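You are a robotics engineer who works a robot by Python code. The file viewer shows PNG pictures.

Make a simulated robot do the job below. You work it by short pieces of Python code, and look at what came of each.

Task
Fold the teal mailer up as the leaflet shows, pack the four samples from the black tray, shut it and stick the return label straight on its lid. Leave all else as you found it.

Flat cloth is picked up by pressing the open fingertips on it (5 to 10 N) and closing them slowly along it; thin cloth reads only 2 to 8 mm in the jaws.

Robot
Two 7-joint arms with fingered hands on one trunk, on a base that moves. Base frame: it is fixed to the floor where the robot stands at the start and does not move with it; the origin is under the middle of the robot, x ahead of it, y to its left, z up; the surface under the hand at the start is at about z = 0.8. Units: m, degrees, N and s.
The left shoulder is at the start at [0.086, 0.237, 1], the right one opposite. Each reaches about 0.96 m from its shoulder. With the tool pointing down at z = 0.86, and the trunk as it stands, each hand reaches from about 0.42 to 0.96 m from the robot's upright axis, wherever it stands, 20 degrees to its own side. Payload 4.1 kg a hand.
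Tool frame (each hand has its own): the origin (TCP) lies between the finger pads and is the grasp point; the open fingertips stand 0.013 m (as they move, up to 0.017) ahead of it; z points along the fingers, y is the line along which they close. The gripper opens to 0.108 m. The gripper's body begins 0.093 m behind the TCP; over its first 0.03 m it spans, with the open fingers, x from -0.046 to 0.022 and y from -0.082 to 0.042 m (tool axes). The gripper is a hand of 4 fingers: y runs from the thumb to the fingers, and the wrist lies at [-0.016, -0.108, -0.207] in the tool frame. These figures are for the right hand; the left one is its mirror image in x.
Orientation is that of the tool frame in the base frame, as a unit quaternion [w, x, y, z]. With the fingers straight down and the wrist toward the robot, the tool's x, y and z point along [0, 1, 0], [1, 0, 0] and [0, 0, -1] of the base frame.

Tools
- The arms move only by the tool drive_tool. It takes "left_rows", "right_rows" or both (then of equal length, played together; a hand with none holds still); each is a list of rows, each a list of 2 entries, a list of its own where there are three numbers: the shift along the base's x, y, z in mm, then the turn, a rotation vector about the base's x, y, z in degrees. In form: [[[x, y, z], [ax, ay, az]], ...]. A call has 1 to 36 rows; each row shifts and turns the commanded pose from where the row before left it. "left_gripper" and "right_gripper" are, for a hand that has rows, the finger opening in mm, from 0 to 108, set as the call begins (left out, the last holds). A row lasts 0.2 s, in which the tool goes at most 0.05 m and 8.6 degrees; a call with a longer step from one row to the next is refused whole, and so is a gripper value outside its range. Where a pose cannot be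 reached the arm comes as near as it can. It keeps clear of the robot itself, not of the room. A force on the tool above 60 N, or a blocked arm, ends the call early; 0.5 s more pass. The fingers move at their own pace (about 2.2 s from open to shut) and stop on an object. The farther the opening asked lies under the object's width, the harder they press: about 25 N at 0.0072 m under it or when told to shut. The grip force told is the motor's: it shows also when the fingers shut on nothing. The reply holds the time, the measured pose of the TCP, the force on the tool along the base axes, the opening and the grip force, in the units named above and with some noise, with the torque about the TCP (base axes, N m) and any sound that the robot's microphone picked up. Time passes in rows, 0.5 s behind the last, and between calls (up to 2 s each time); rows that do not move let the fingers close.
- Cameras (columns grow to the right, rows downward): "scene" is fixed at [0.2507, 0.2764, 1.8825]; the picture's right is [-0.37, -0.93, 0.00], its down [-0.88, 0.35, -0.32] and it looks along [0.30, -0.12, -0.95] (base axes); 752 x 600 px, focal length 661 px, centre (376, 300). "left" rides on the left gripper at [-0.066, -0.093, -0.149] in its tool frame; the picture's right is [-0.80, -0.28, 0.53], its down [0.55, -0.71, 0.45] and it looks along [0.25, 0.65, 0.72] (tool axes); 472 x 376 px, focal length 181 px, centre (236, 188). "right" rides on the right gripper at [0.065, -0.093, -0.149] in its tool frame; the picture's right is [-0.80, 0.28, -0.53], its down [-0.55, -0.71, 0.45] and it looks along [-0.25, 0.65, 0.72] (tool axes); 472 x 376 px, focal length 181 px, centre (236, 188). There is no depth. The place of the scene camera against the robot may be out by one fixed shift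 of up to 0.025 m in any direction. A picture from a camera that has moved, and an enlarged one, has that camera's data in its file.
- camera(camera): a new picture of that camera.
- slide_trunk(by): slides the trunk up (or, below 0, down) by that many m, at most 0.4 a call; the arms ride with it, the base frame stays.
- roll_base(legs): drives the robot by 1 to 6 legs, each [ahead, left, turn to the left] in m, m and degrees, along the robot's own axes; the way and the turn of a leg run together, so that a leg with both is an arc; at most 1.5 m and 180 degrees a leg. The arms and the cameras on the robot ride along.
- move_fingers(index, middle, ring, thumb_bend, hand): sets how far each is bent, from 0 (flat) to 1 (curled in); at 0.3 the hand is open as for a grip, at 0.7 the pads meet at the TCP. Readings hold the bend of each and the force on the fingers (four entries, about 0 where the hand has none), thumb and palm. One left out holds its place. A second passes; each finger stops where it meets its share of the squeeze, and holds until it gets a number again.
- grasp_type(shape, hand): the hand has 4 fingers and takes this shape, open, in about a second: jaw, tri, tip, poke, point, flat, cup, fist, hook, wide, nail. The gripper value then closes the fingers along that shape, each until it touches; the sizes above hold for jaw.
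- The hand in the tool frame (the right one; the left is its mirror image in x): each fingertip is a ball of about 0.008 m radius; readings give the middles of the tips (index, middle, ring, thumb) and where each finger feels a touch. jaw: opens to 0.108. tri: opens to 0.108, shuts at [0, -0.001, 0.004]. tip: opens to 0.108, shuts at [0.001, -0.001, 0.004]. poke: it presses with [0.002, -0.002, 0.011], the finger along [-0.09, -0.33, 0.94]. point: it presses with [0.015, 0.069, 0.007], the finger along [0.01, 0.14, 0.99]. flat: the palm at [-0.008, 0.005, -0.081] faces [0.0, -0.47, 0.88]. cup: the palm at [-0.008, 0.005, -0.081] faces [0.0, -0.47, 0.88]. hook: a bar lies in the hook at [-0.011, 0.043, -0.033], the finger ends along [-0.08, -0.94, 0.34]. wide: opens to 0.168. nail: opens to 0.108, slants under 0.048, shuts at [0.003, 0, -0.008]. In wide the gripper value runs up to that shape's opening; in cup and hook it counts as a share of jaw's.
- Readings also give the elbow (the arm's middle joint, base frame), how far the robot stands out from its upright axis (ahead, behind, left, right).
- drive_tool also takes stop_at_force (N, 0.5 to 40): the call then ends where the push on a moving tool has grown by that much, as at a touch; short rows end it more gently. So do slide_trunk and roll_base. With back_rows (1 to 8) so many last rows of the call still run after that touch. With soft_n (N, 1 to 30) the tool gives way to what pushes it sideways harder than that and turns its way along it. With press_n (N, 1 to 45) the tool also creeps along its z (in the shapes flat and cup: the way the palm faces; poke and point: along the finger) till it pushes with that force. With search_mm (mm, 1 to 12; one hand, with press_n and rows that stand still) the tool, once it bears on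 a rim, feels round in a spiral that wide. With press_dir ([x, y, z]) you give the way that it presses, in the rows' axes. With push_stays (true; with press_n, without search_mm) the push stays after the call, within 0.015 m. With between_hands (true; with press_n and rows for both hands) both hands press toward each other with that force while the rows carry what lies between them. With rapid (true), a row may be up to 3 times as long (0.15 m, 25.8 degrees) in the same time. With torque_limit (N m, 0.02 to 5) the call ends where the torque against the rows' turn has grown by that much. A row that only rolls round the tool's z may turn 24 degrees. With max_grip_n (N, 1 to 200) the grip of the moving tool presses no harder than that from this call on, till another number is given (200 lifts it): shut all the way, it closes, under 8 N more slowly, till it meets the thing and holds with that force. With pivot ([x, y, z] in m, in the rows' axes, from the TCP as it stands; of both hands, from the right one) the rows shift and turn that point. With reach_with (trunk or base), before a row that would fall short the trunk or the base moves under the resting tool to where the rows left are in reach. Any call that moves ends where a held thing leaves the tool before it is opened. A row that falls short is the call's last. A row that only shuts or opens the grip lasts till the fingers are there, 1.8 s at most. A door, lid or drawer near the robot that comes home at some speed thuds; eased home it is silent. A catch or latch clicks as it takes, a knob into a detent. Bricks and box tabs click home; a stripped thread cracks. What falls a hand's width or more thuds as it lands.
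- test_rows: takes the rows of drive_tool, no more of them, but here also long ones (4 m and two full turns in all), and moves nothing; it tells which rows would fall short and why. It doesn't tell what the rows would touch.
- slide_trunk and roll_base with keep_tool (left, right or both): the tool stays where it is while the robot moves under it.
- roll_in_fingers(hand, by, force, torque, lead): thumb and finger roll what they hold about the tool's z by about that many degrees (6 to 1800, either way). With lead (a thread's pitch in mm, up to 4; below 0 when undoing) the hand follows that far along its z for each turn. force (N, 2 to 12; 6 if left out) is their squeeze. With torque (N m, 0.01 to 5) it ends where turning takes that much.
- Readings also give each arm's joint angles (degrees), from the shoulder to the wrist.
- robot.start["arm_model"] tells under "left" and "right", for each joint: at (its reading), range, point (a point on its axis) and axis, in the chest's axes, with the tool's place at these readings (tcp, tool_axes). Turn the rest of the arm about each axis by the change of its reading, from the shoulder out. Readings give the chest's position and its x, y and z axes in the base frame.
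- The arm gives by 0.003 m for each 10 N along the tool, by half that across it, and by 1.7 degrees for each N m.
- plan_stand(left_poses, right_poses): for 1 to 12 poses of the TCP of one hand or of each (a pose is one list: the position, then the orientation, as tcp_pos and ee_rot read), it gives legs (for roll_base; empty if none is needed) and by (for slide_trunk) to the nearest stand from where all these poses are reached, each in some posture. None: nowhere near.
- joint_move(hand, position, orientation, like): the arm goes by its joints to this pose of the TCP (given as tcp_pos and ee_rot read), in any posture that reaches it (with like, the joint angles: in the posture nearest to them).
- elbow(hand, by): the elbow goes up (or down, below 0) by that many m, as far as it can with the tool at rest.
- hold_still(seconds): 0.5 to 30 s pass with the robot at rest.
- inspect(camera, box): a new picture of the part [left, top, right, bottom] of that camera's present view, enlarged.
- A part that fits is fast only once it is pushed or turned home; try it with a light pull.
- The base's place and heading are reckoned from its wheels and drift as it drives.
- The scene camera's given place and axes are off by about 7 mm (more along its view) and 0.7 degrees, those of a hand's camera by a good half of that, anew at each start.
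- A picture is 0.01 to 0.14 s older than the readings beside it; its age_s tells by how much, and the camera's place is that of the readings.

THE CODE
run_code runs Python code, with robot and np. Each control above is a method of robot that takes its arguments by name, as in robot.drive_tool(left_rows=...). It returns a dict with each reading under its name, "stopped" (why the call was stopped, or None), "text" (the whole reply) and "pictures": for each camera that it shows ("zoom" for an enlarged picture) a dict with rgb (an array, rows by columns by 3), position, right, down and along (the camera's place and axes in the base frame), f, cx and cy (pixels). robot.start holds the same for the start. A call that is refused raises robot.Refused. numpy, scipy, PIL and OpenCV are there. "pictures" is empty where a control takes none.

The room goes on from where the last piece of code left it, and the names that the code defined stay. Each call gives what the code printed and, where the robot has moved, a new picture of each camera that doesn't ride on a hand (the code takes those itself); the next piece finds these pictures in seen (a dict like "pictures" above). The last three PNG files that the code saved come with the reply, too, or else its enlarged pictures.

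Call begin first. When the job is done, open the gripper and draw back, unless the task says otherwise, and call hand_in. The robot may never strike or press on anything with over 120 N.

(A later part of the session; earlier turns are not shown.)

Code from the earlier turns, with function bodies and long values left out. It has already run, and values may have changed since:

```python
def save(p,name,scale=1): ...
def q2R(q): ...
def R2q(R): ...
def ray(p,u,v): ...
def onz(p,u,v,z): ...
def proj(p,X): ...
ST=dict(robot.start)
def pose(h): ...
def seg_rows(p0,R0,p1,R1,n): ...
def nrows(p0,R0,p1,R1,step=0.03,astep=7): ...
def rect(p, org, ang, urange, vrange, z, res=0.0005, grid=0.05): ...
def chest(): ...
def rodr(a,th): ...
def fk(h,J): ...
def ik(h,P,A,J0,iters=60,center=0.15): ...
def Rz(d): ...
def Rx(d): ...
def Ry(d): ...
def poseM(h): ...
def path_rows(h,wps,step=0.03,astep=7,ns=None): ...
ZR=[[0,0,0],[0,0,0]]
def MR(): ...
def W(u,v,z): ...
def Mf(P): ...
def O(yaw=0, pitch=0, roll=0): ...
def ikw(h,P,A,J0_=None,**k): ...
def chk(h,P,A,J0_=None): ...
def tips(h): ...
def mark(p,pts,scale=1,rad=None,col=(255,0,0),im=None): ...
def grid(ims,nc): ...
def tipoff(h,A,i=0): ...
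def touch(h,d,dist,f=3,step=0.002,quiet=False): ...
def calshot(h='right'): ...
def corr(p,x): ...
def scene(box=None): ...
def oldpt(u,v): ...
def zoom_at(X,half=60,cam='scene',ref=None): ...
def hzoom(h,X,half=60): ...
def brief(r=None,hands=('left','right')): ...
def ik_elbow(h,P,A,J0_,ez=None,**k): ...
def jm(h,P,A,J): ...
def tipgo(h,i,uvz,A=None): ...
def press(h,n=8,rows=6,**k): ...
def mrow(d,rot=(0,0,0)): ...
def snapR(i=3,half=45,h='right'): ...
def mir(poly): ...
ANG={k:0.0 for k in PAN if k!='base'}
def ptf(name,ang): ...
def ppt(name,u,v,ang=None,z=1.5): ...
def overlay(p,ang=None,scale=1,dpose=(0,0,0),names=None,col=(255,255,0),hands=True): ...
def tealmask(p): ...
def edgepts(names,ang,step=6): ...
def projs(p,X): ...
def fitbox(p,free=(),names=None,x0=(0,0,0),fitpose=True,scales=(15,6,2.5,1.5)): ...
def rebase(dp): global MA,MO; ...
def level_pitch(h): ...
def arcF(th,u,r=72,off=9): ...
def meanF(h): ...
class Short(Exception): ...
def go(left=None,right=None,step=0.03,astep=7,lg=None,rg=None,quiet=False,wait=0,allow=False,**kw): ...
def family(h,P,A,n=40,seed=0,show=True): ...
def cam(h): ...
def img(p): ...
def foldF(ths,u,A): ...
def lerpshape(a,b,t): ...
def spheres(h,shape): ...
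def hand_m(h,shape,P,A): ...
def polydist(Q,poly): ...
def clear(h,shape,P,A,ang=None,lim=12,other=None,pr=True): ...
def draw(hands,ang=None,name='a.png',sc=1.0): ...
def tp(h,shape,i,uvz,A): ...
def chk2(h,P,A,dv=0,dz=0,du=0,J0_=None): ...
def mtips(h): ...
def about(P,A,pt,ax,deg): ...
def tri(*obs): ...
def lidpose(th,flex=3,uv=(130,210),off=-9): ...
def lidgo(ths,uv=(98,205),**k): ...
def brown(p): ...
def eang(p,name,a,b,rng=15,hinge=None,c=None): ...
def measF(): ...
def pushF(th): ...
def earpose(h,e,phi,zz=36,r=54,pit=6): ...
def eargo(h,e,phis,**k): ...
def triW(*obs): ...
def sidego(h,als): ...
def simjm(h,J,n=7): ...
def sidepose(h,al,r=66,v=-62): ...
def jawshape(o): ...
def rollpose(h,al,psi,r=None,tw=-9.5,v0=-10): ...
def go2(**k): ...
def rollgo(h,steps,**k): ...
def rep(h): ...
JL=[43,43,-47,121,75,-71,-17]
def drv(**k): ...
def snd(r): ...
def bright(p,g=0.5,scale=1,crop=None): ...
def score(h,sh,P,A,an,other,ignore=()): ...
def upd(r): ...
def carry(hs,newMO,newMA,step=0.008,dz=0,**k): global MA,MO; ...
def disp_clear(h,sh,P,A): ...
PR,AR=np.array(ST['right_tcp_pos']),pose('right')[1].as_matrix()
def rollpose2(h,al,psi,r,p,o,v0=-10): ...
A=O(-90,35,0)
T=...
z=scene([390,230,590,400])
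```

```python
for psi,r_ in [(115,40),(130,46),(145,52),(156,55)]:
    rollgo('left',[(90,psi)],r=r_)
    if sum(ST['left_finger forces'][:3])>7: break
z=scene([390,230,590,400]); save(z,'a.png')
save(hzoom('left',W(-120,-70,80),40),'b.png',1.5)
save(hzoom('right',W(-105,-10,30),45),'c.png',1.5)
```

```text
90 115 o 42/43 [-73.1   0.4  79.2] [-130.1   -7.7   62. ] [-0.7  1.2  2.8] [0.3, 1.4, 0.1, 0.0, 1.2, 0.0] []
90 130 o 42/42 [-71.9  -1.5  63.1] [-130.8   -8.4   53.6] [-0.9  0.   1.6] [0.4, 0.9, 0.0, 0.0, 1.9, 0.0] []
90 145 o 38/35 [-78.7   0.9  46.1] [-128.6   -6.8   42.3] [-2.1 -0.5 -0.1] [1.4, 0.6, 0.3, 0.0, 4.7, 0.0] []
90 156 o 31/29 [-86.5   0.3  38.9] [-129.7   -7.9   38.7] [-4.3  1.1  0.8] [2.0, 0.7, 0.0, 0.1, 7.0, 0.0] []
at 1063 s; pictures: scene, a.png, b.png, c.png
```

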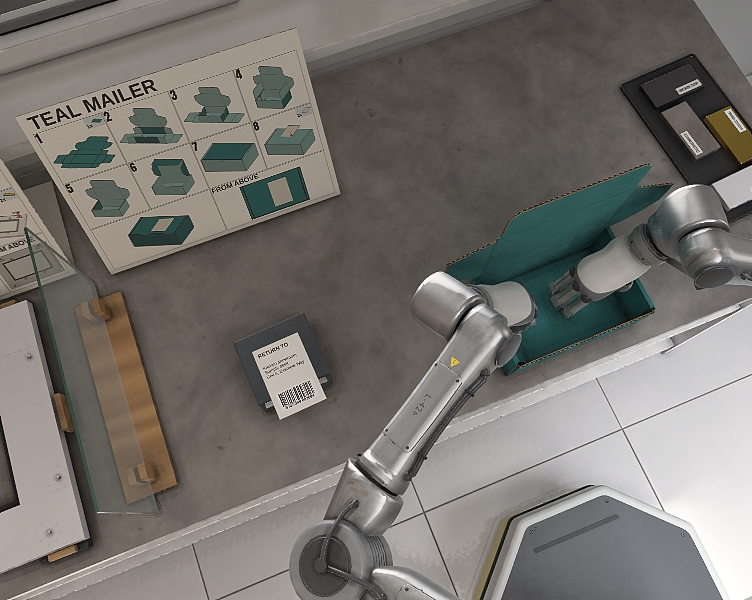

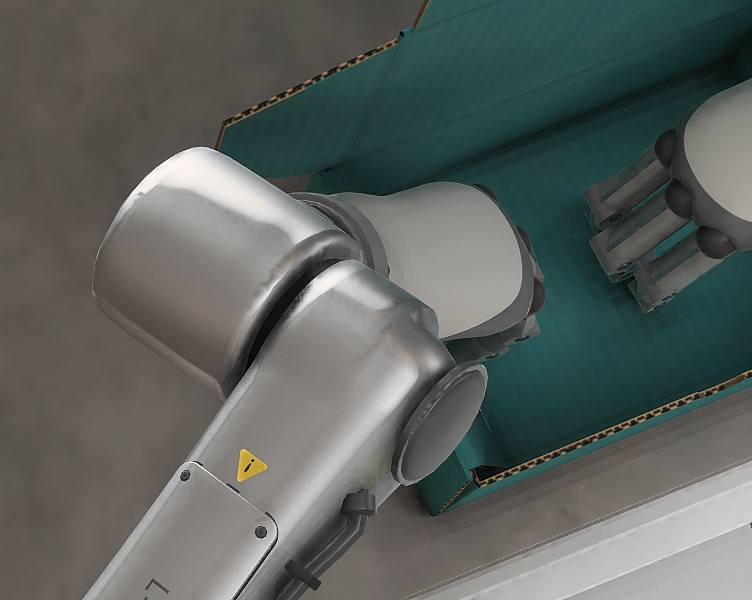

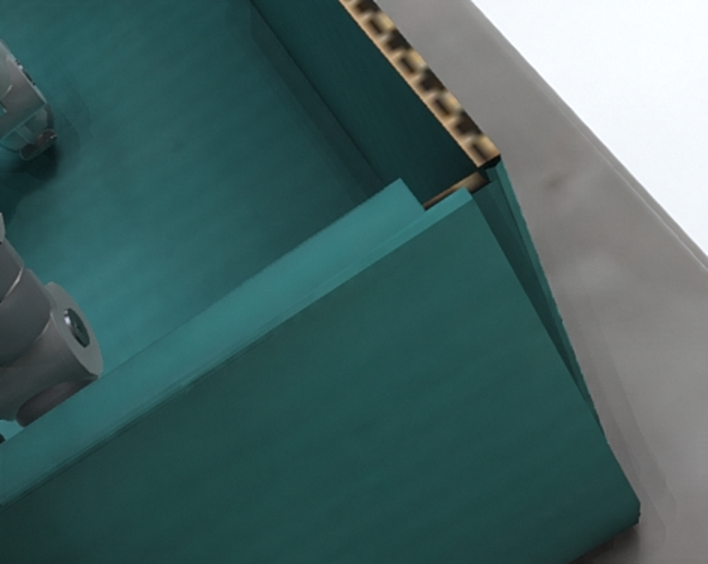

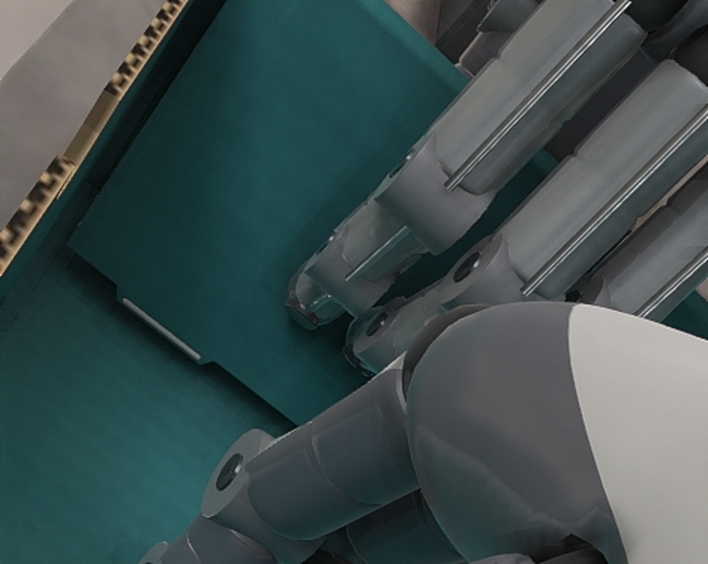

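```python
for psi,r_ in [(164,57),(171,58)]:
    rollgo('left',[(90,psi)],r=r_,tw=-11)
save(hzoom('right',W(-110,-30,15),30),'a.png',1.5)
go2(left=(W(-117.5,-10,30),O(-90,0,0)),step=0.003,quiet=True); rep('left')
r=drv(left_rows=[ZR]*6,left_gripper=0,max_grip_n=20); rep('left')
save(hzoom('right',W(-110,-30,15),30),'b.png',1.5)
save(hzoom('left',W(-120,-70,80),40),'c.png',1.5)
```

```text
90 164 o 26/30 [-86.1  -1.6  34.1] [-131.1  -10.3   34.6] [ 1.4 -0.2  1.8] [0.9, 1.0, 0.1, 0.0, 0.2, 0.1] []
STOPPED: stopped in row 2 (left hand): the held thing left the tool; the commanded pose is now the measured one
L tcp [-112.3   -9.5   32.7] F [ 1.2 -0.2  1.1] op 0.0309 g 0.1 ff [0.7, 0.9, 0.0, 0.0, 0.0, 0.0] J [48, 50, -46, 109, 89, -69, -31] el [0.21 0.34 1.01]
90 171 o 20/24 [-95.   -0.9  30.2] [-129.4  -10.7   31.3] [-0.2  1.5  1.2] [6.4, 3.7, 1.8, 0.0, 12.4, 0.0] []
o 24 tcp [-115.3  -10.2   33.1] [-94.7  -1.7  28.8] [-130.3   -9.4   30.9] [4.2 1.2 5.3] 15.9 [8.7, 5.5, 2.9, 0.1, 12.3, 0.1] []
o 21 tcp [-115.9  -10.4   33.5] [-97.   -1.5  29.3] [-130.1  -10.6   31.5] [2.4 1.1 3.7] 20.4 [9.2, 5.3, 3.1, 0.0, 14.8, 0.0] []
at 1070 s; pictures: scene, a.png, b.png, c.png
```

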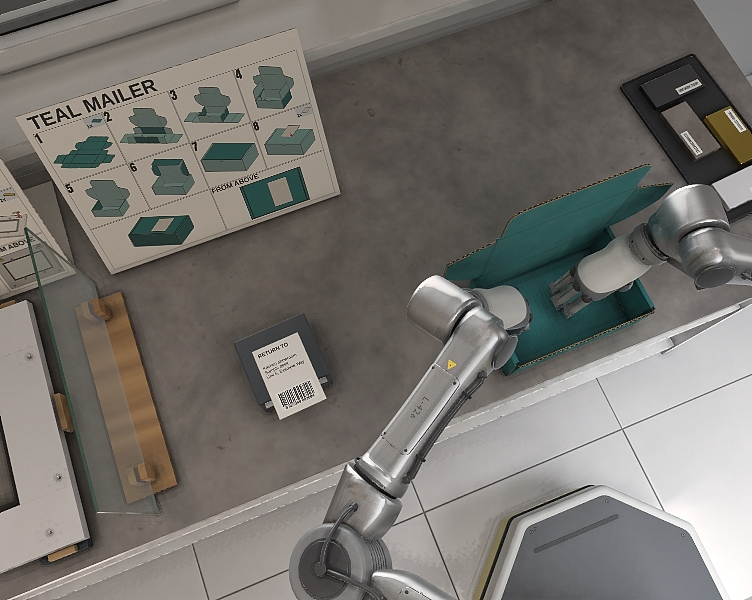

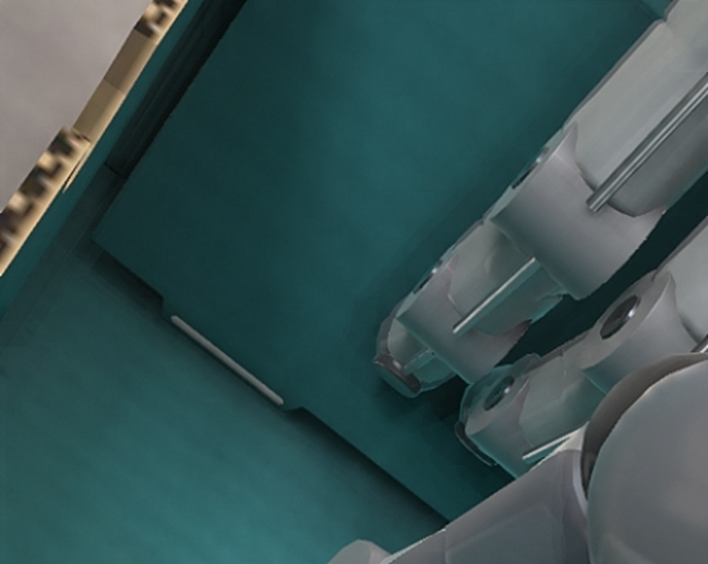

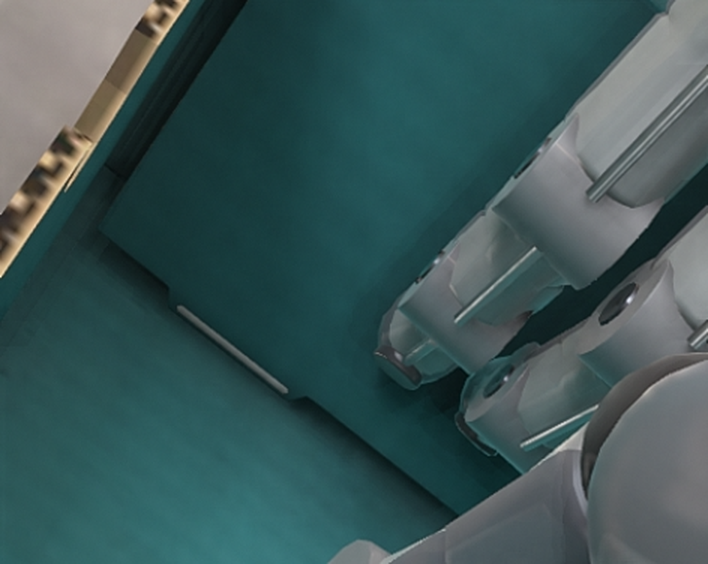

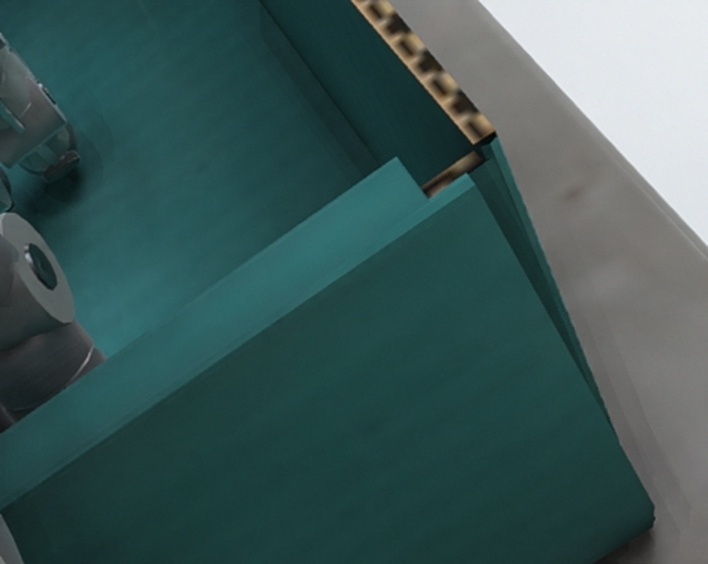

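```python
r=drv(left_rows=[mrow([-0.3,0,0.7])]*3+[ZR]*4,left_gripper=0,max_grip_n=30); rep('left')
if ST['left_opening']>0.014:
    r=drv(left_rows=[mrow([0,0,0.7])]*2+[ZR]*4,left_gripper=0,max_grip_n=38); rep('left')
save(hzoom('right',W(-110,-30,15),30),'b.png',1.5)
save(hzoom('left',W(-120,-70,80),40),'c.png',1.5)
```

```text
o 15 tcp [-118.2   -9.7   32.6] [-103.9    0.2   29.6] [-129.6  -10.1   31.1] [-2.1 -0.2  0.5] 24.9 [10.2, 5.0, 0.9, 0.1, 17.9, 0.0] []
o 12 tcp [-119.9   -9.9   32. ] [-107.8   -1.1   29.2] [-128.5  -10.6   30.4] [-3.9  0.6 -0.2] 25.6 [8.9, 4.3, 0.6, 0.1, 18.5, 0.0] []
at 1074 s; pictures: scene, b.png, c.png
```

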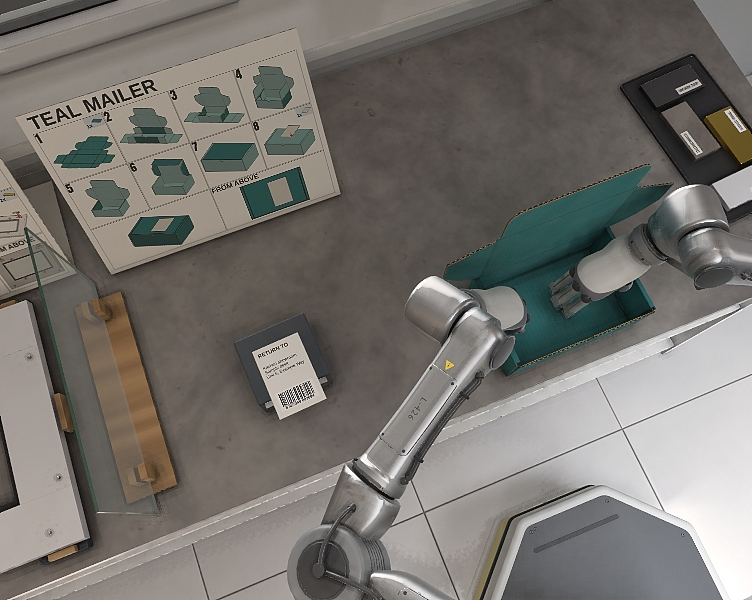

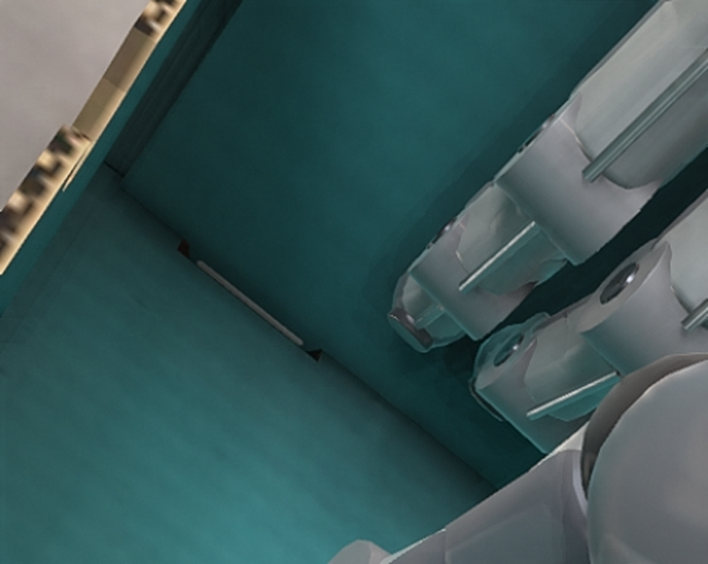

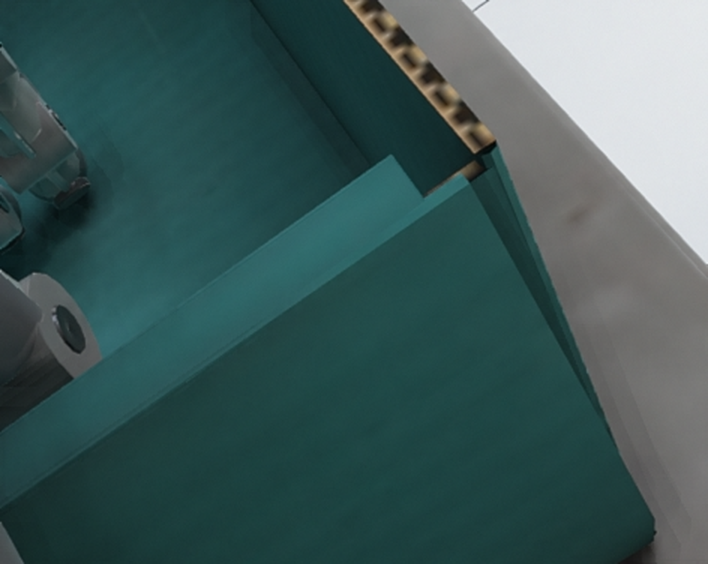

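```python
r=drv(left_rows=[mrow([0.7,0,0])]*2+[ZR]*8,press_n=12,press_dir=[0,0,-1],max_grip_n=25); rep('left')
r=drv(left_rows=[mrow([0,0,1.5])]*3+[ZR]); rep('left')
r=drv(left_rows=[ZR]*6,left_gripper=40); rep('left')
go2(left=[(W(-117.5,-10,115),O(-90,0,0))],step=0.015,quiet=True)
p=hzoom('right',W(-112,-10,20),40); bright(p,0.6,2).save('a.png')
r=drv(right_rows=[mrow([0,0,2])]*5+[mrow([0,0,15])]*6+[ZR]); 
go2(right=(W(150,-20,170),O(90,0,0)),left=(W(-30,-5,110),O(-90,-5,0)),step=0.02,wait=1)
p=hzoom('left',W(112,-10,20),55); bright(p,0.6,2).save('b.png')
z=scene([520,210,680,340]); bright(z,0.6,1.5).save('c.png')
```

```text
[[ heard: click, click ]]
o 12 tcp [-119.    -9.    31.5] [-108.3    1.7   28.2] [-127.6   -9.7   29.9] [-6.3  0.3 11.6] 25.1 [8.9, 4.3, 2.5, 0.1, 22.1, 0.0] ['heard: click, click']
   [[ heard: click, click ]]
o 11 tcp [-119.   -9.   32.] [-108.2    0.7   27.7] [-127.6   -9.7   30.4] [-6.   0.1  6. ] 25.2 [7.3, 3.4, 2.7, 0.0, 19.3, 0.0] ['heard: click, click']
   [[ heard: click, click ]]
o 40 tcp [-119.8   -9.8   31.8] [-92.7  -0.9  28.1] [-147.8   -7.4   29.2] [0.7 0.4 0.3] 0.1 [0.1, 0.1, 0.0, 0.1, 0.0, 0.1] ['heard: click, click']
L tcp [-29.   -4.3 109.5] F [ 0.4  0.5 -0.2] op 0.0396 g 0.0 ff [0.0, 0.0, 0.0, 0.0, 0.1, 0.0] J [61, 42, -49, 110, 86, -76, -17] el [0.27 0.28 1.05]
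R tcp [150.2 -19.8 169.5] F [-0.2 -0.4  0.5] op 0.0458 g 0.1 ff [0.0, 0.0, 0.1, 0.0, 0.0, 0.0] J [57, 51, -35, 112, 99, -81, -25] el [ 0.22 -0.61  1.06]
at 1088 s; pictures: scene, a.png, b.png, c.png
```

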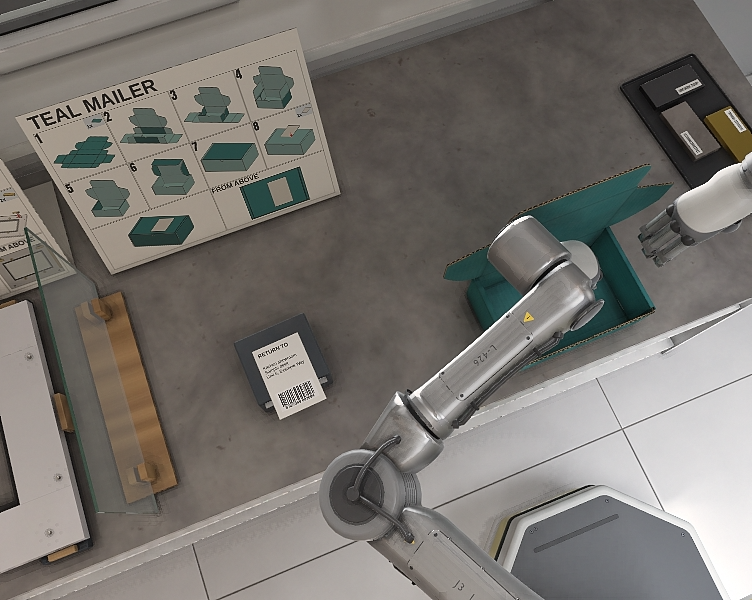

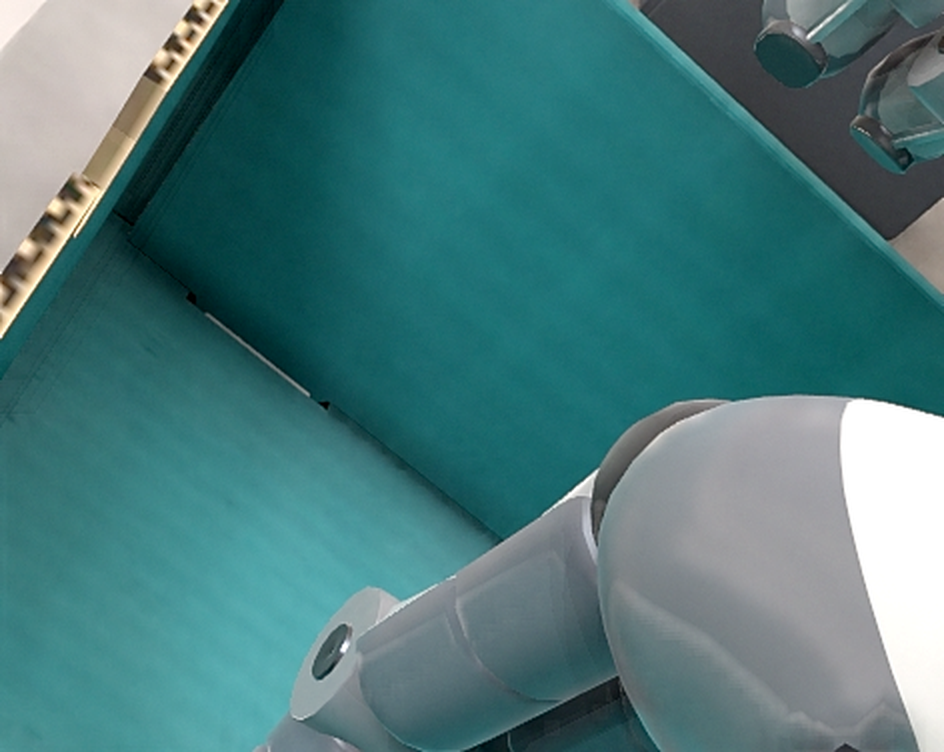

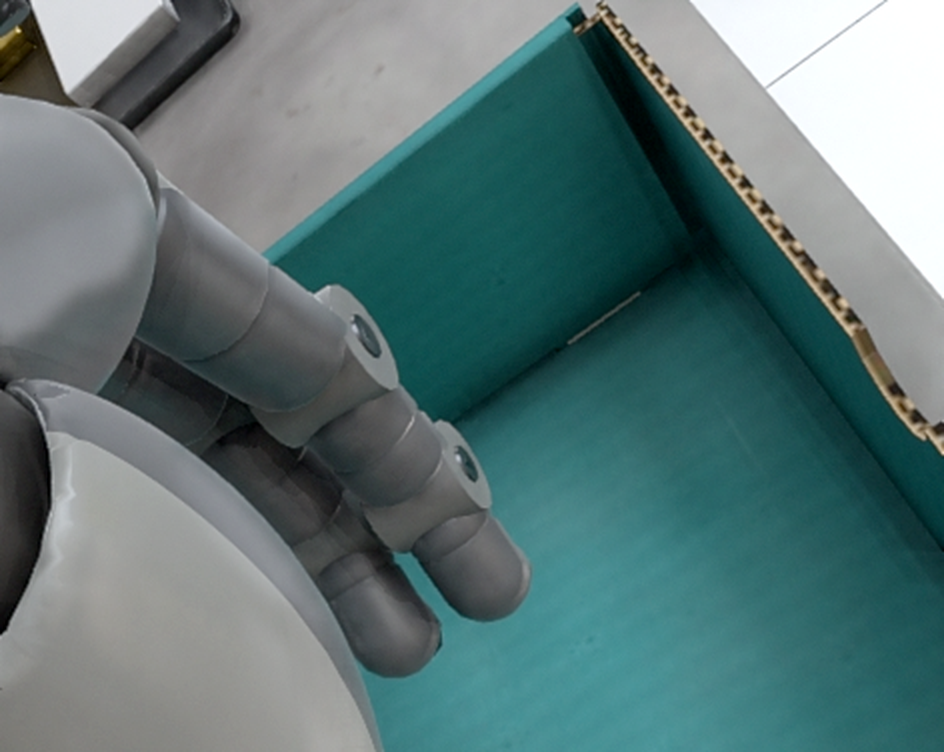

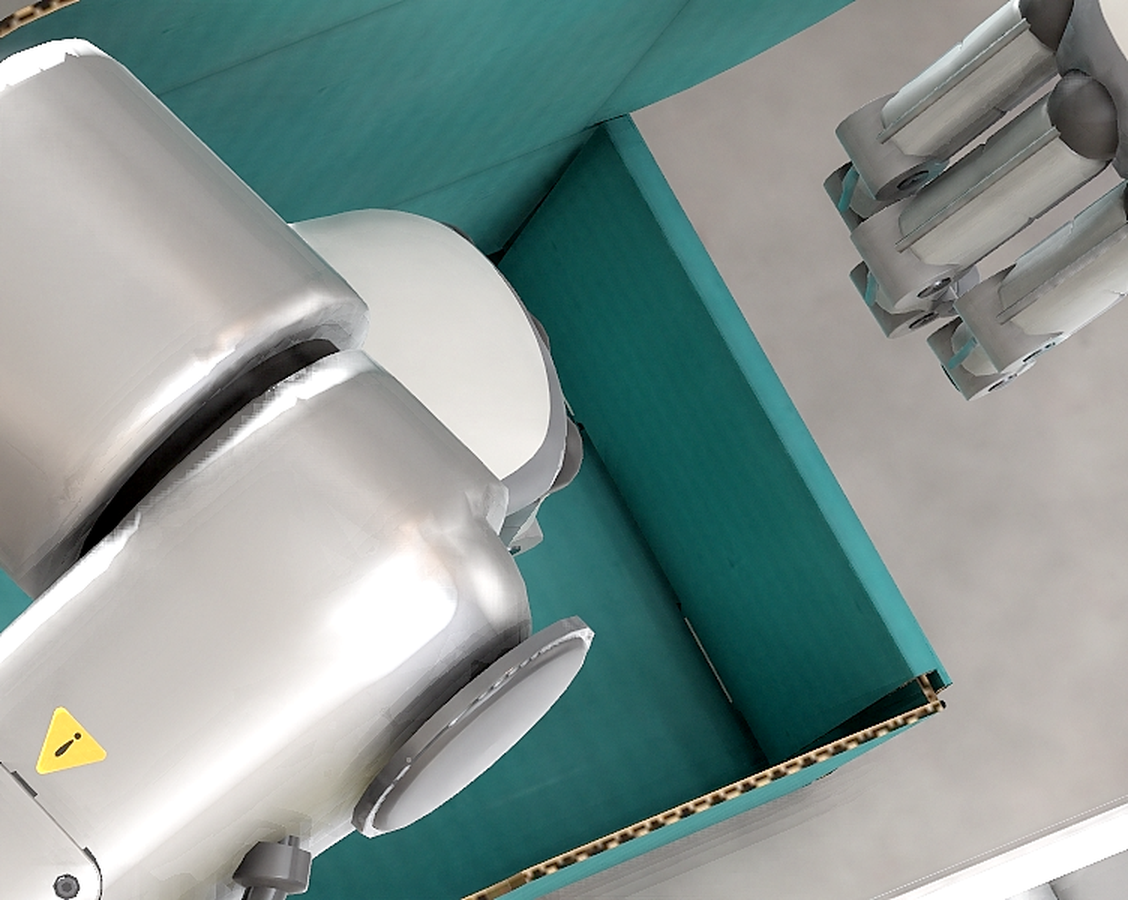

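```python
ANG.update(Sl=90,Rl=90,Il=90,EBl=90,EFl=90)
A=O(-90,2,0)
go2(left=[(W(-45,-12,110),A),(W(-45,-12,30),A)],lg=45,step=0.02,quiet=True)
touch('left',[0,0,-1],0.025,f=4)
r=drv(left_rows=[ZR]*6,press_n=12,push_stays=True,press_dir=[0,0,-1]); brief(r,('left',))
p=hzoom('left',W(112,-35,5),30); bright(p,0.6,3,(110,70,350,310)).save('a.png')
r=drv(right_rows=[ZR]*5,right_gripper=70,max_grip_n=200)
r=upd(robot.move_fingers(hand='right',middle=1.0,ring=1.0)); r=upd(robot.move_fingers(hand='right',middle=1.0,ring=1.0,index=0.46,thumb_bend=0.64)); r=upd(robot.hold_still(seconds=1)); print(ST['right_fingertips'])
z=scene([330,100,722,450])
x=fitbox(z,free=['F','B'],x0=(0,0,0),scales=(3,2,1.5)); print(x.round(1))
overlay(z,dict(zip(['F','B'],x[3:])),1.5,x[:3]).save('c.png')
```

```text
STOPPED: stopped in row 10 (left hand): the force on the tool changed by as much as was asked; the commanded pose now l
L tcp [-45.3 -13.1  16.9] F [0.1 0.2 1.9] op 0.044 g 0.0 ff [0.0, 0.0, 0.1, 0.0, 1.7, 0.0] J [49, 43, -49, 108, 82, -67, -26] el [0.23 0.3  0.99]
L tcp [-46.2 -12.9  15.1] F [ 0.5 -1.  10.1] op 0.0459 g 0.1 ff [0.0, 0.0, 0.0, 0.1, 11.7, 0.0] J [49, 43, -49, 108, 82, -67, -26] el [0.23 0.3  0.99]
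[[0.0098, 0.0394, 0.0038], [-0.0106, -0.0127, -0.0557], [-0.0262, -0.0158, -0.0623], [0.0006, -0.0169, 0.0033]]
[ 2.4 -0.7  0.1 88.8 89.8]
at 1099 s; pictures: scene, a.png, c.png
```

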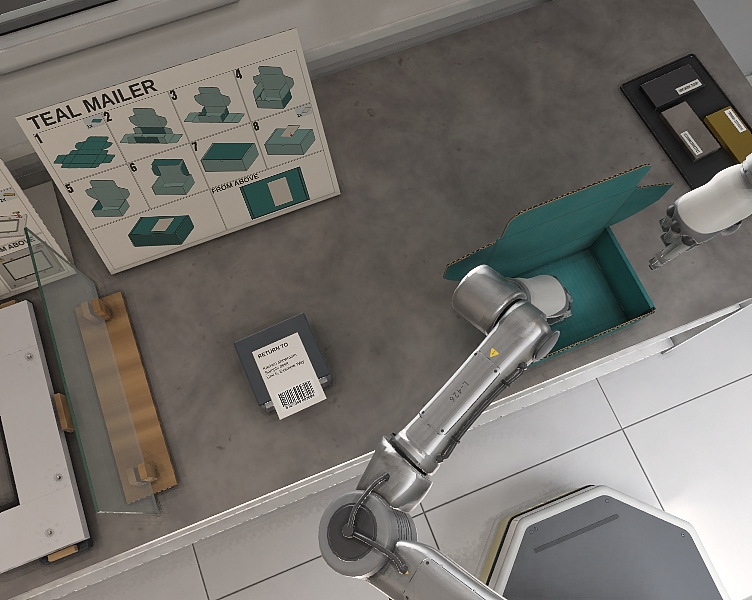

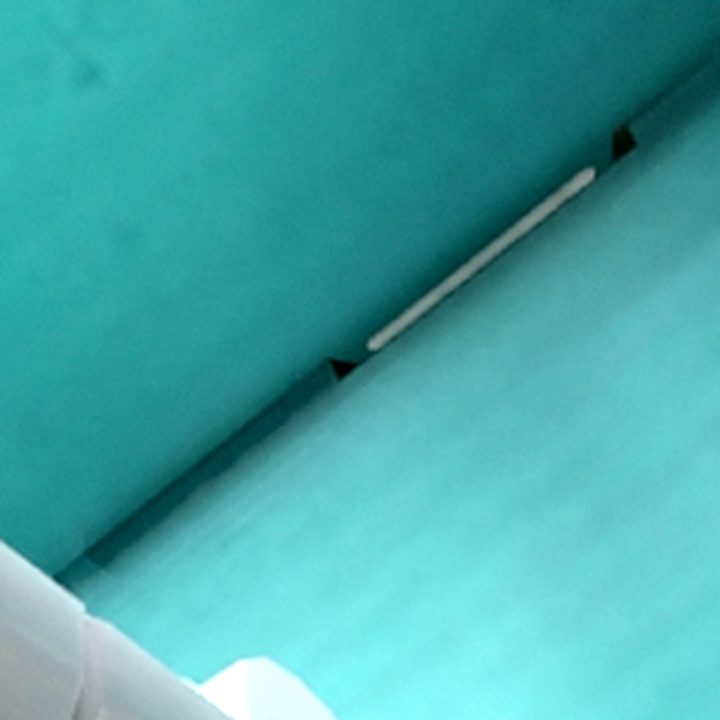

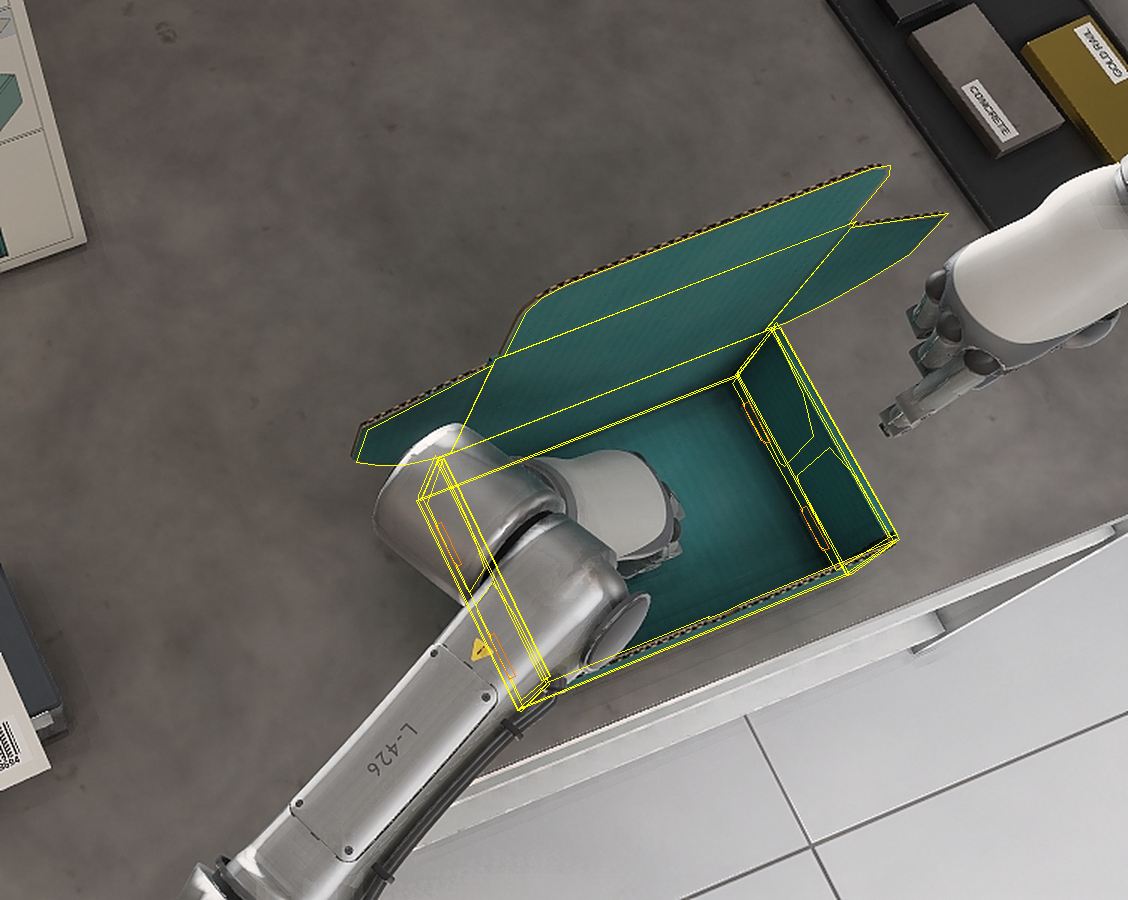

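```python
A=O(90,0,0)
go2(right=[(W(127,-8,120),A),(W(127,-8,68),A)],step=0.015,quiet=True)
go2(right=(W(127,-8,44),A),step=0.003,stop_at_force=4,allow=True); print(mtips('right').tolist())
def tch(r,h='right'): return r['text'].split(h+'_touch')[1].split('\n')[0] if h+'_touch' in r['text'] else ''
r=upd(robot.move_fingers(hand='right',thumb_bend=0.75,index=0.62)); rep('right'); print(mtips('right').tolist(),tch(r))
for n in (20,33,44):
    r=drv(right_rows=[ZR]*8,press_n=n,press_dir=[0,0,-1],push_stays=True); rep('right'); print(tch(r))
    if n>30: p=hzoom('left',W(112,-35,5),30); bright(p,0.6,3,(110,70,350,310)).save('a.png' if n<40 else 'b.png')
    if 'click' in r['text']: break
```

```text
[[ heard: click, click ]]
STOPPED: stopped in row 5 (right hand): the force on the tool changed by as much as was asked; the commanded pose now l
R tcp [127.5  -7.7  57.1] F [0.  0.2 0.7] op 0.0433 g 0.5 ff [0.0, 0.3, 0.1, 0.0, 0.0, 0.0] J [50, 45, -42, 108, 88, -75, -31] el [ 0.21 -0.58  1.  ]
   >> heard: click, click
[[88.1, -17.6, 53.3], [134.9, 2.5, 119.5], [138.8, 19.6, 124.8], [144.4, -8.3, 53.8]]
o 8 tcp [127.9  -7.8  58.7] [135.5   2.5 121.3] [127.1 -10.9  58.5] [2.5 1.4 0.8] 7.6 [6.2, 0.3, 0.0, 0.0, 8.8, 0.1] []
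[[106.2, -17.3, 52.7], [135.5, 2.5, 121.3], [139.2, 19.5, 126.4], [127.1, -10.9, 58.5]] : [[0.0086, 0.0162, 0.0062], [-0.011, 0.0151, -0.0272], -, [0.0035, 0.0072, -0.0003]]
o 7 tcp [126.4  -7.4  55.8] [136.    2.1 119.1] [127.1 -10.4  55.3] [-0.9 -1.1 19.6] 19.7 [7.1, 21.4, 0.0, 0.0, 10.6, 0.0] []
: [[0.0087, 0.0133, 0.0047], [-0.0107, 0.0126, -0.0284], -, [0.0033, 0.005, -0.0004]]
o 7 tcp [124.7  -7.7  54. ] [132.6   0.4 118. ] [125.3  -9.7  53.3] [ 4.1 -1.9 33.7] 26.1 [4.4, 34.6, 0.0, 0.0, 13.5, 0.0] []
: [[0.009, 0.014, 0.0038], [-0.0111, 0.0143, -0.0289], -, [0.0021, 0.0048, 0.0011]]
o 7 tcp [124.4  -7.5  53.6] [133.3   1.3 118.1] [126.5  -8.9  52.4] [ 4.1 -3.5 43.6] 32.0 [3.2, 45.7, 0.0, 0.0, 14.6, 0.1] []
: [[0.0081, 0.0141, 0.005], [-0.0112, 0.013, -0.0287], -, [0.0021, 0.0036, 0.0004]]
at 1110 s; pictures: scene, a.png, b.png
```

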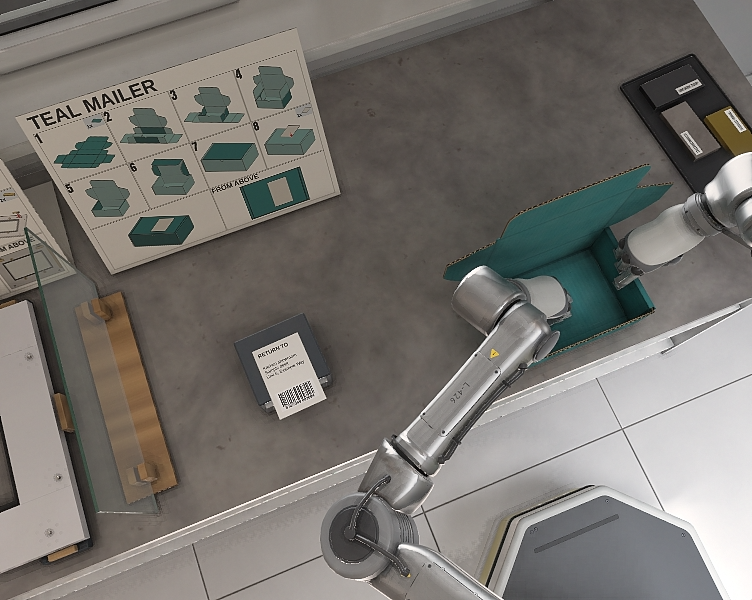

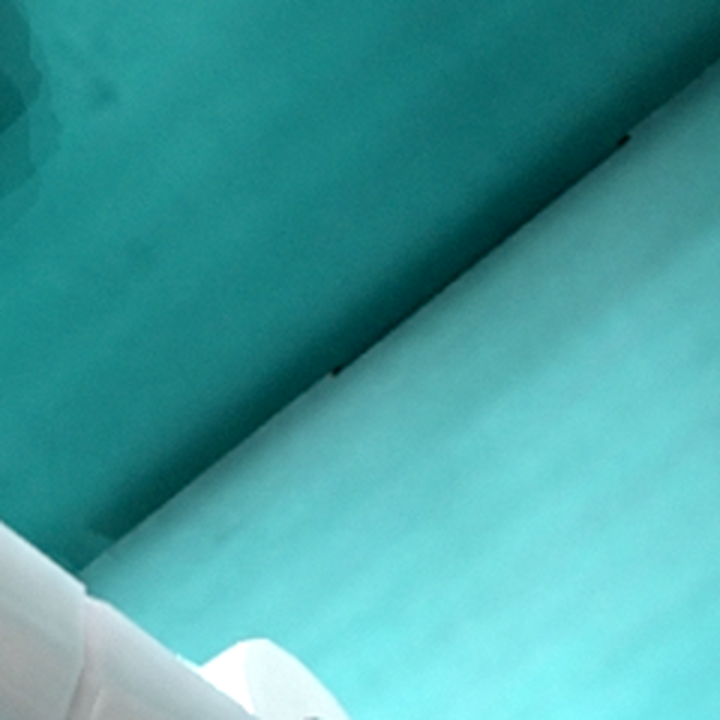

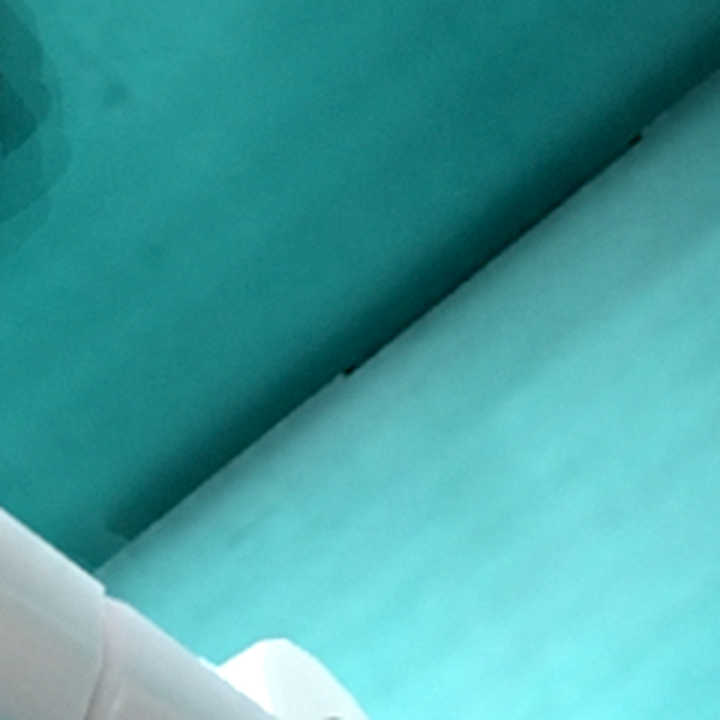

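```python
r=drv(right_rows=[ZR]*6,press_n=34,press_dir=[0,0,-1],push_stays=True); rep('right')
r=upd(robot.hold_still(seconds=25)); rep('right')
r=drv(right_rows=[ZR]*8,press_n=5,press_dir=[0,0,-1]); rep('right')
r=upd(robot.move_fingers(hand='right',thumb_bend=0.62,index=0.46)); rep('right')
r=drv(right_rows=[mrow([0,0,2])]*5+[mrow([0,0,10])]*3+[ZR]*2); rep('right')
p=hzoom('left',W(112,-35,5),30); bright(p,0.6,3,(110,70,350,310)).save('a.png')
r=upd(robot.hold_still(seconds=10))
p=hzoom('left',W(112,-35,5),30); bright(p,0.6,3,(110,70,350,310)).save('b.png')
```

```text
o 7 tcp [124.7  -7.6  54. ] [133.7  -0.3 117.1] [126.   -9.2  53.1] [ 5.1 -2.1 35. ] 27.5 [3.5, 38.4, 0.0, 0.0, 13.0, 0.0] []
o 7 tcp [124.6  -7.6  54. ] [133.6  -0.2 117.1] [125.9  -9.2  53.1] [ 4.6 -2.8 33.9] 27.4 [3.6, 38.1, 0.0, 0.0, 13.2, 0.1] []
o 7 tcp [126.4  -7.7  55.7] [132.5   2.7 117.6] [126.3 -11.1  56.5] [-0.1  1.4  5.3] 12.2 [7.8, 8.6, 0.0, 0.0, 8.7, 0.1] []
o 43 tcp [126.9  -9.2  54.7] [132.2   2.1 115.8] [146.   -9.   51.9] [-1.1  0.5  6.8] 3.2 [0.1, 6.1, 0.1, 0.0, 0.0, 0.0] []
o 45 tcp [128.3  -7.   89.8] [135.6   2.3 151.8] [148.3  -5.1  86.9] [ 0.2 -0.   0.3] 0.0 [0.1, 0.0, 0.0, 0.1, 0.0, 0.0] []
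at 1153 s; pictures: scene, a.png, b.png
```

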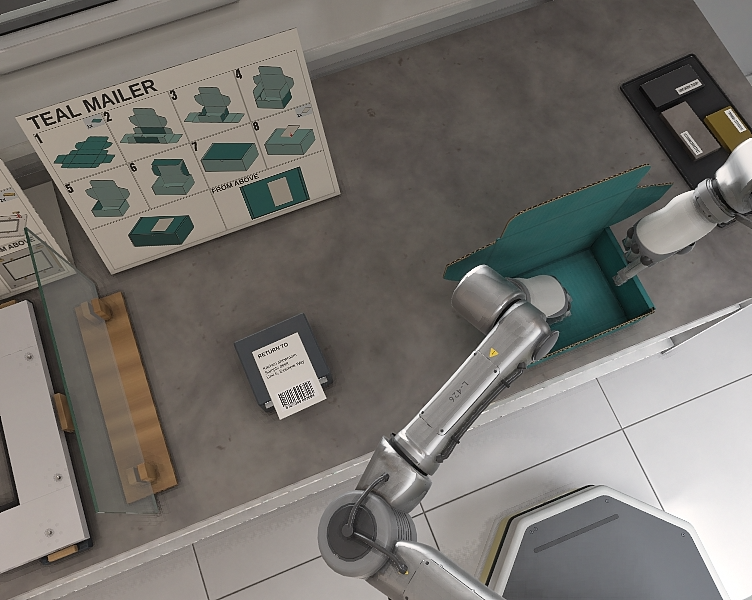

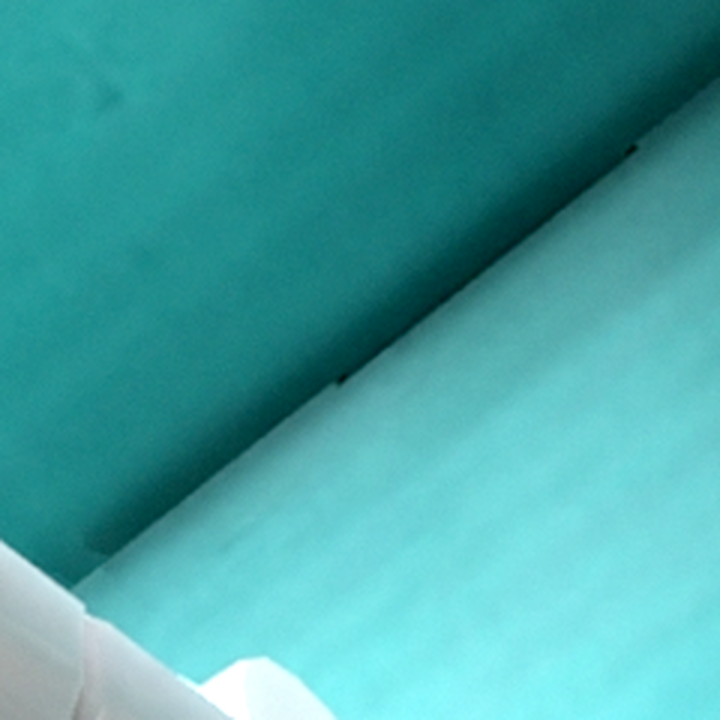

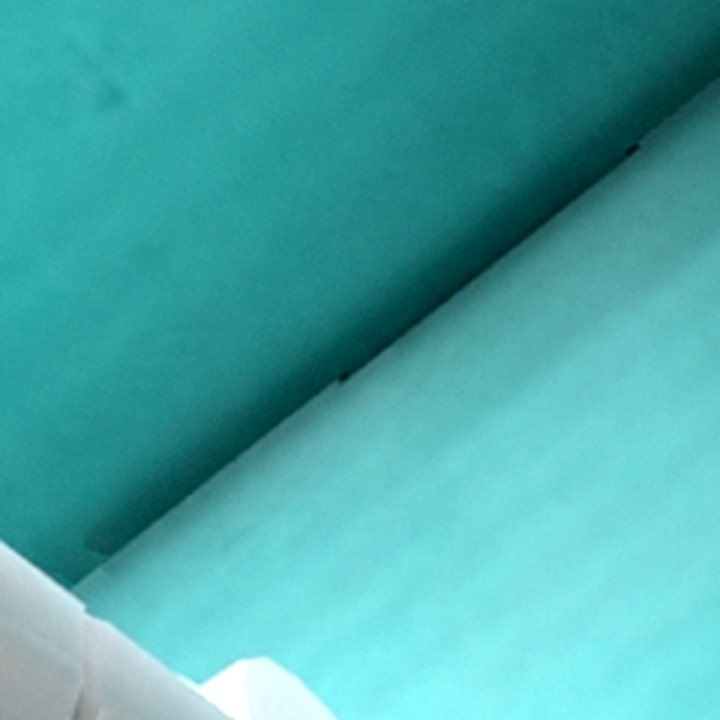

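```python
r=drv(right_rows=[mrow([0,0,15])]*3+[ZR],left_rows=[mrow([0,0,2])]*3+[mrow([0,0,15])])
go2(left=[(W(-45,-12,115),O(-90,0,0)),(W(-127,-8,130),O(-90,0,0))],step=0.025,quiet=True)
r=upd(robot.grasp_type(shape='jaw',hand='right'))
A=O(90,2,0)
go2(right=[(W(45,-12,130),A)],rg=45,step=0.025,wait=2,quiet=True)
go2(right=[(W(45,-12,30),A)],step=0.02,quiet=True)
touch('right',[0,0,-1],0.025,f=4)
r=drv(right_rows=[ZR]*6,press_n=12,push_stays=True,press_dir=[0,0,-1]); brief(r,('right',))
p=hzoom('right',W(-112,-35,5),30); bright(p,0.6,3,(110,70,350,310)).save('a.png')
r=drv(left_rows=[ZR]*5,left_gripper=70,max_grip_n=200)
r=upd(robot.move_fingers(hand='left',middle=1.0,ring=1.0)); r=upd(robot.move_fingers(hand='left',middle=1.0,ring=1.0,index=0.46,thumb_bend=0.64)); r=upd(robot.hold_still(seconds=1)); print(ST['left_fingertips'])
A=O(-90,0,0)
go2(left=[(W(-128,-8,68),A)],step=0.015,quiet=True)
go2(left=(W(-128,-8,44),A),step=0.003,stop_at_force=4,allow=True); print(mtips('left').tolist())
r=upd(robot.move_fingers(hand='left',thumb_bend=0.75,index=0.62)); rep('left'); print(mtips('left').tolist(),tch(r,'left'))
for n in (18,30):
    r=drv(left_rows=[ZR]*8,press_n=n,press_dir=[0,0,-1],push_stays=True); rep('left'); print(tch(r,'left'))
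p=hzoom('right',W(-112,-35,5),30); bright(p,0.6,3,(110,70,350,310)).save('b.png')
```

```text
STOPPED: stopped in row 8 (right hand): the force on the tool changed by as much as was asked; the commanded pose now l
R tcp [ 44.6 -13.6  17.1] F [-0.3 -0.5  0.4] op 0.0449 g 0.1 ff [0.0, 0.0, 0.0, 0.0, 0.5, 0.0] J [50, 36, -48, 106, 80, -70, -26] el [ 0.22 -0.53  0.97]
R tcp [ 44.5 -13.7  16.7] F [ 0.7  0.  11. ] op 0.0443 g 0.1 ff [0.0, 0.0, 0.0, 0.0, 14.0, 0.0] J [50, 36, -48, 105, 80, -70, -26] el [ 0.23 -0.53  0.97]
[[-0.0083, 0.0401, 0.0035], [0.0111, -0.0151, -0.0553], [0.0264, -0.0192, -0.0596], [-0.0013, -0.0169, 0.0026]]
STOPPED: stopped in row 7 (left hand): the force on the tool changed by as much as was asked; the commanded pose now li
L tcp [-128.2   -6.4   57.5] F [-0.9  0.6  1.9] op 0.0434 g 0.1 ff [0.0, 1.7, 0.0, 0.0, 0.1, 0.0] J [48, 51, -42, 110, 91, -72, -32] el [0.21 0.36 1.02]
[[-88.1, -14.6, 54.1], [-136.6, 4.2, 118.5], [-138.8, 19.7, 124.7], [-145.1, -7.7, 54.8]]
o 7 tcp [-129.3   -7.7   56.4] [-137.1    4.7  117.5] [-129.8  -10.6   56.2] [-4.   1.4  2.8] 12.3 [5.6, 8.4, 0.0, 0.0, 11.2, 0.0] []
[[-107.9, -16.2, 51.1], [-137.1, 4.7, 117.5], [-139.8, 18.3, 123.6], [-129.8, -10.6, 56.2]] : [[-0.0078, 0.0151, 0.0049], [0.0111, 0.0132, -0.029], -, [-0.0028, 0.0062, -0.0006]]
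o 7 tcp [-127.2   -8.4   54.8] [-134.6   -0.4  117.6] [-128.   -10.5   53.9] [-4.4 -1.4 16.5] 14.0 [6.7, 9.3, 0.0, 0.0, 12.7, 0.0] []
: [[-0.0096, 0.0137, 0.0049], [0.0111, 0.013, -0.0293], -, [-0.0024, 0.0057, 0.001]]
o 7 tcp [-127.3   -6.8   53.4] [-134.     1.8  118.4] [-128.1   -8.9   52.4] [-5.8 -1.6 30.5] 23.4 [3.6, 29.6, 0.0, 0.1, 13.7, 0.0] []
: [[-0.0084, 0.014, 0.0046], [0.0117, 0.0126, -0.0284], -, [-0.0021, 0.0037, 0.0017]]
at 1180 s; pictures: scene, a.png, b.png
```

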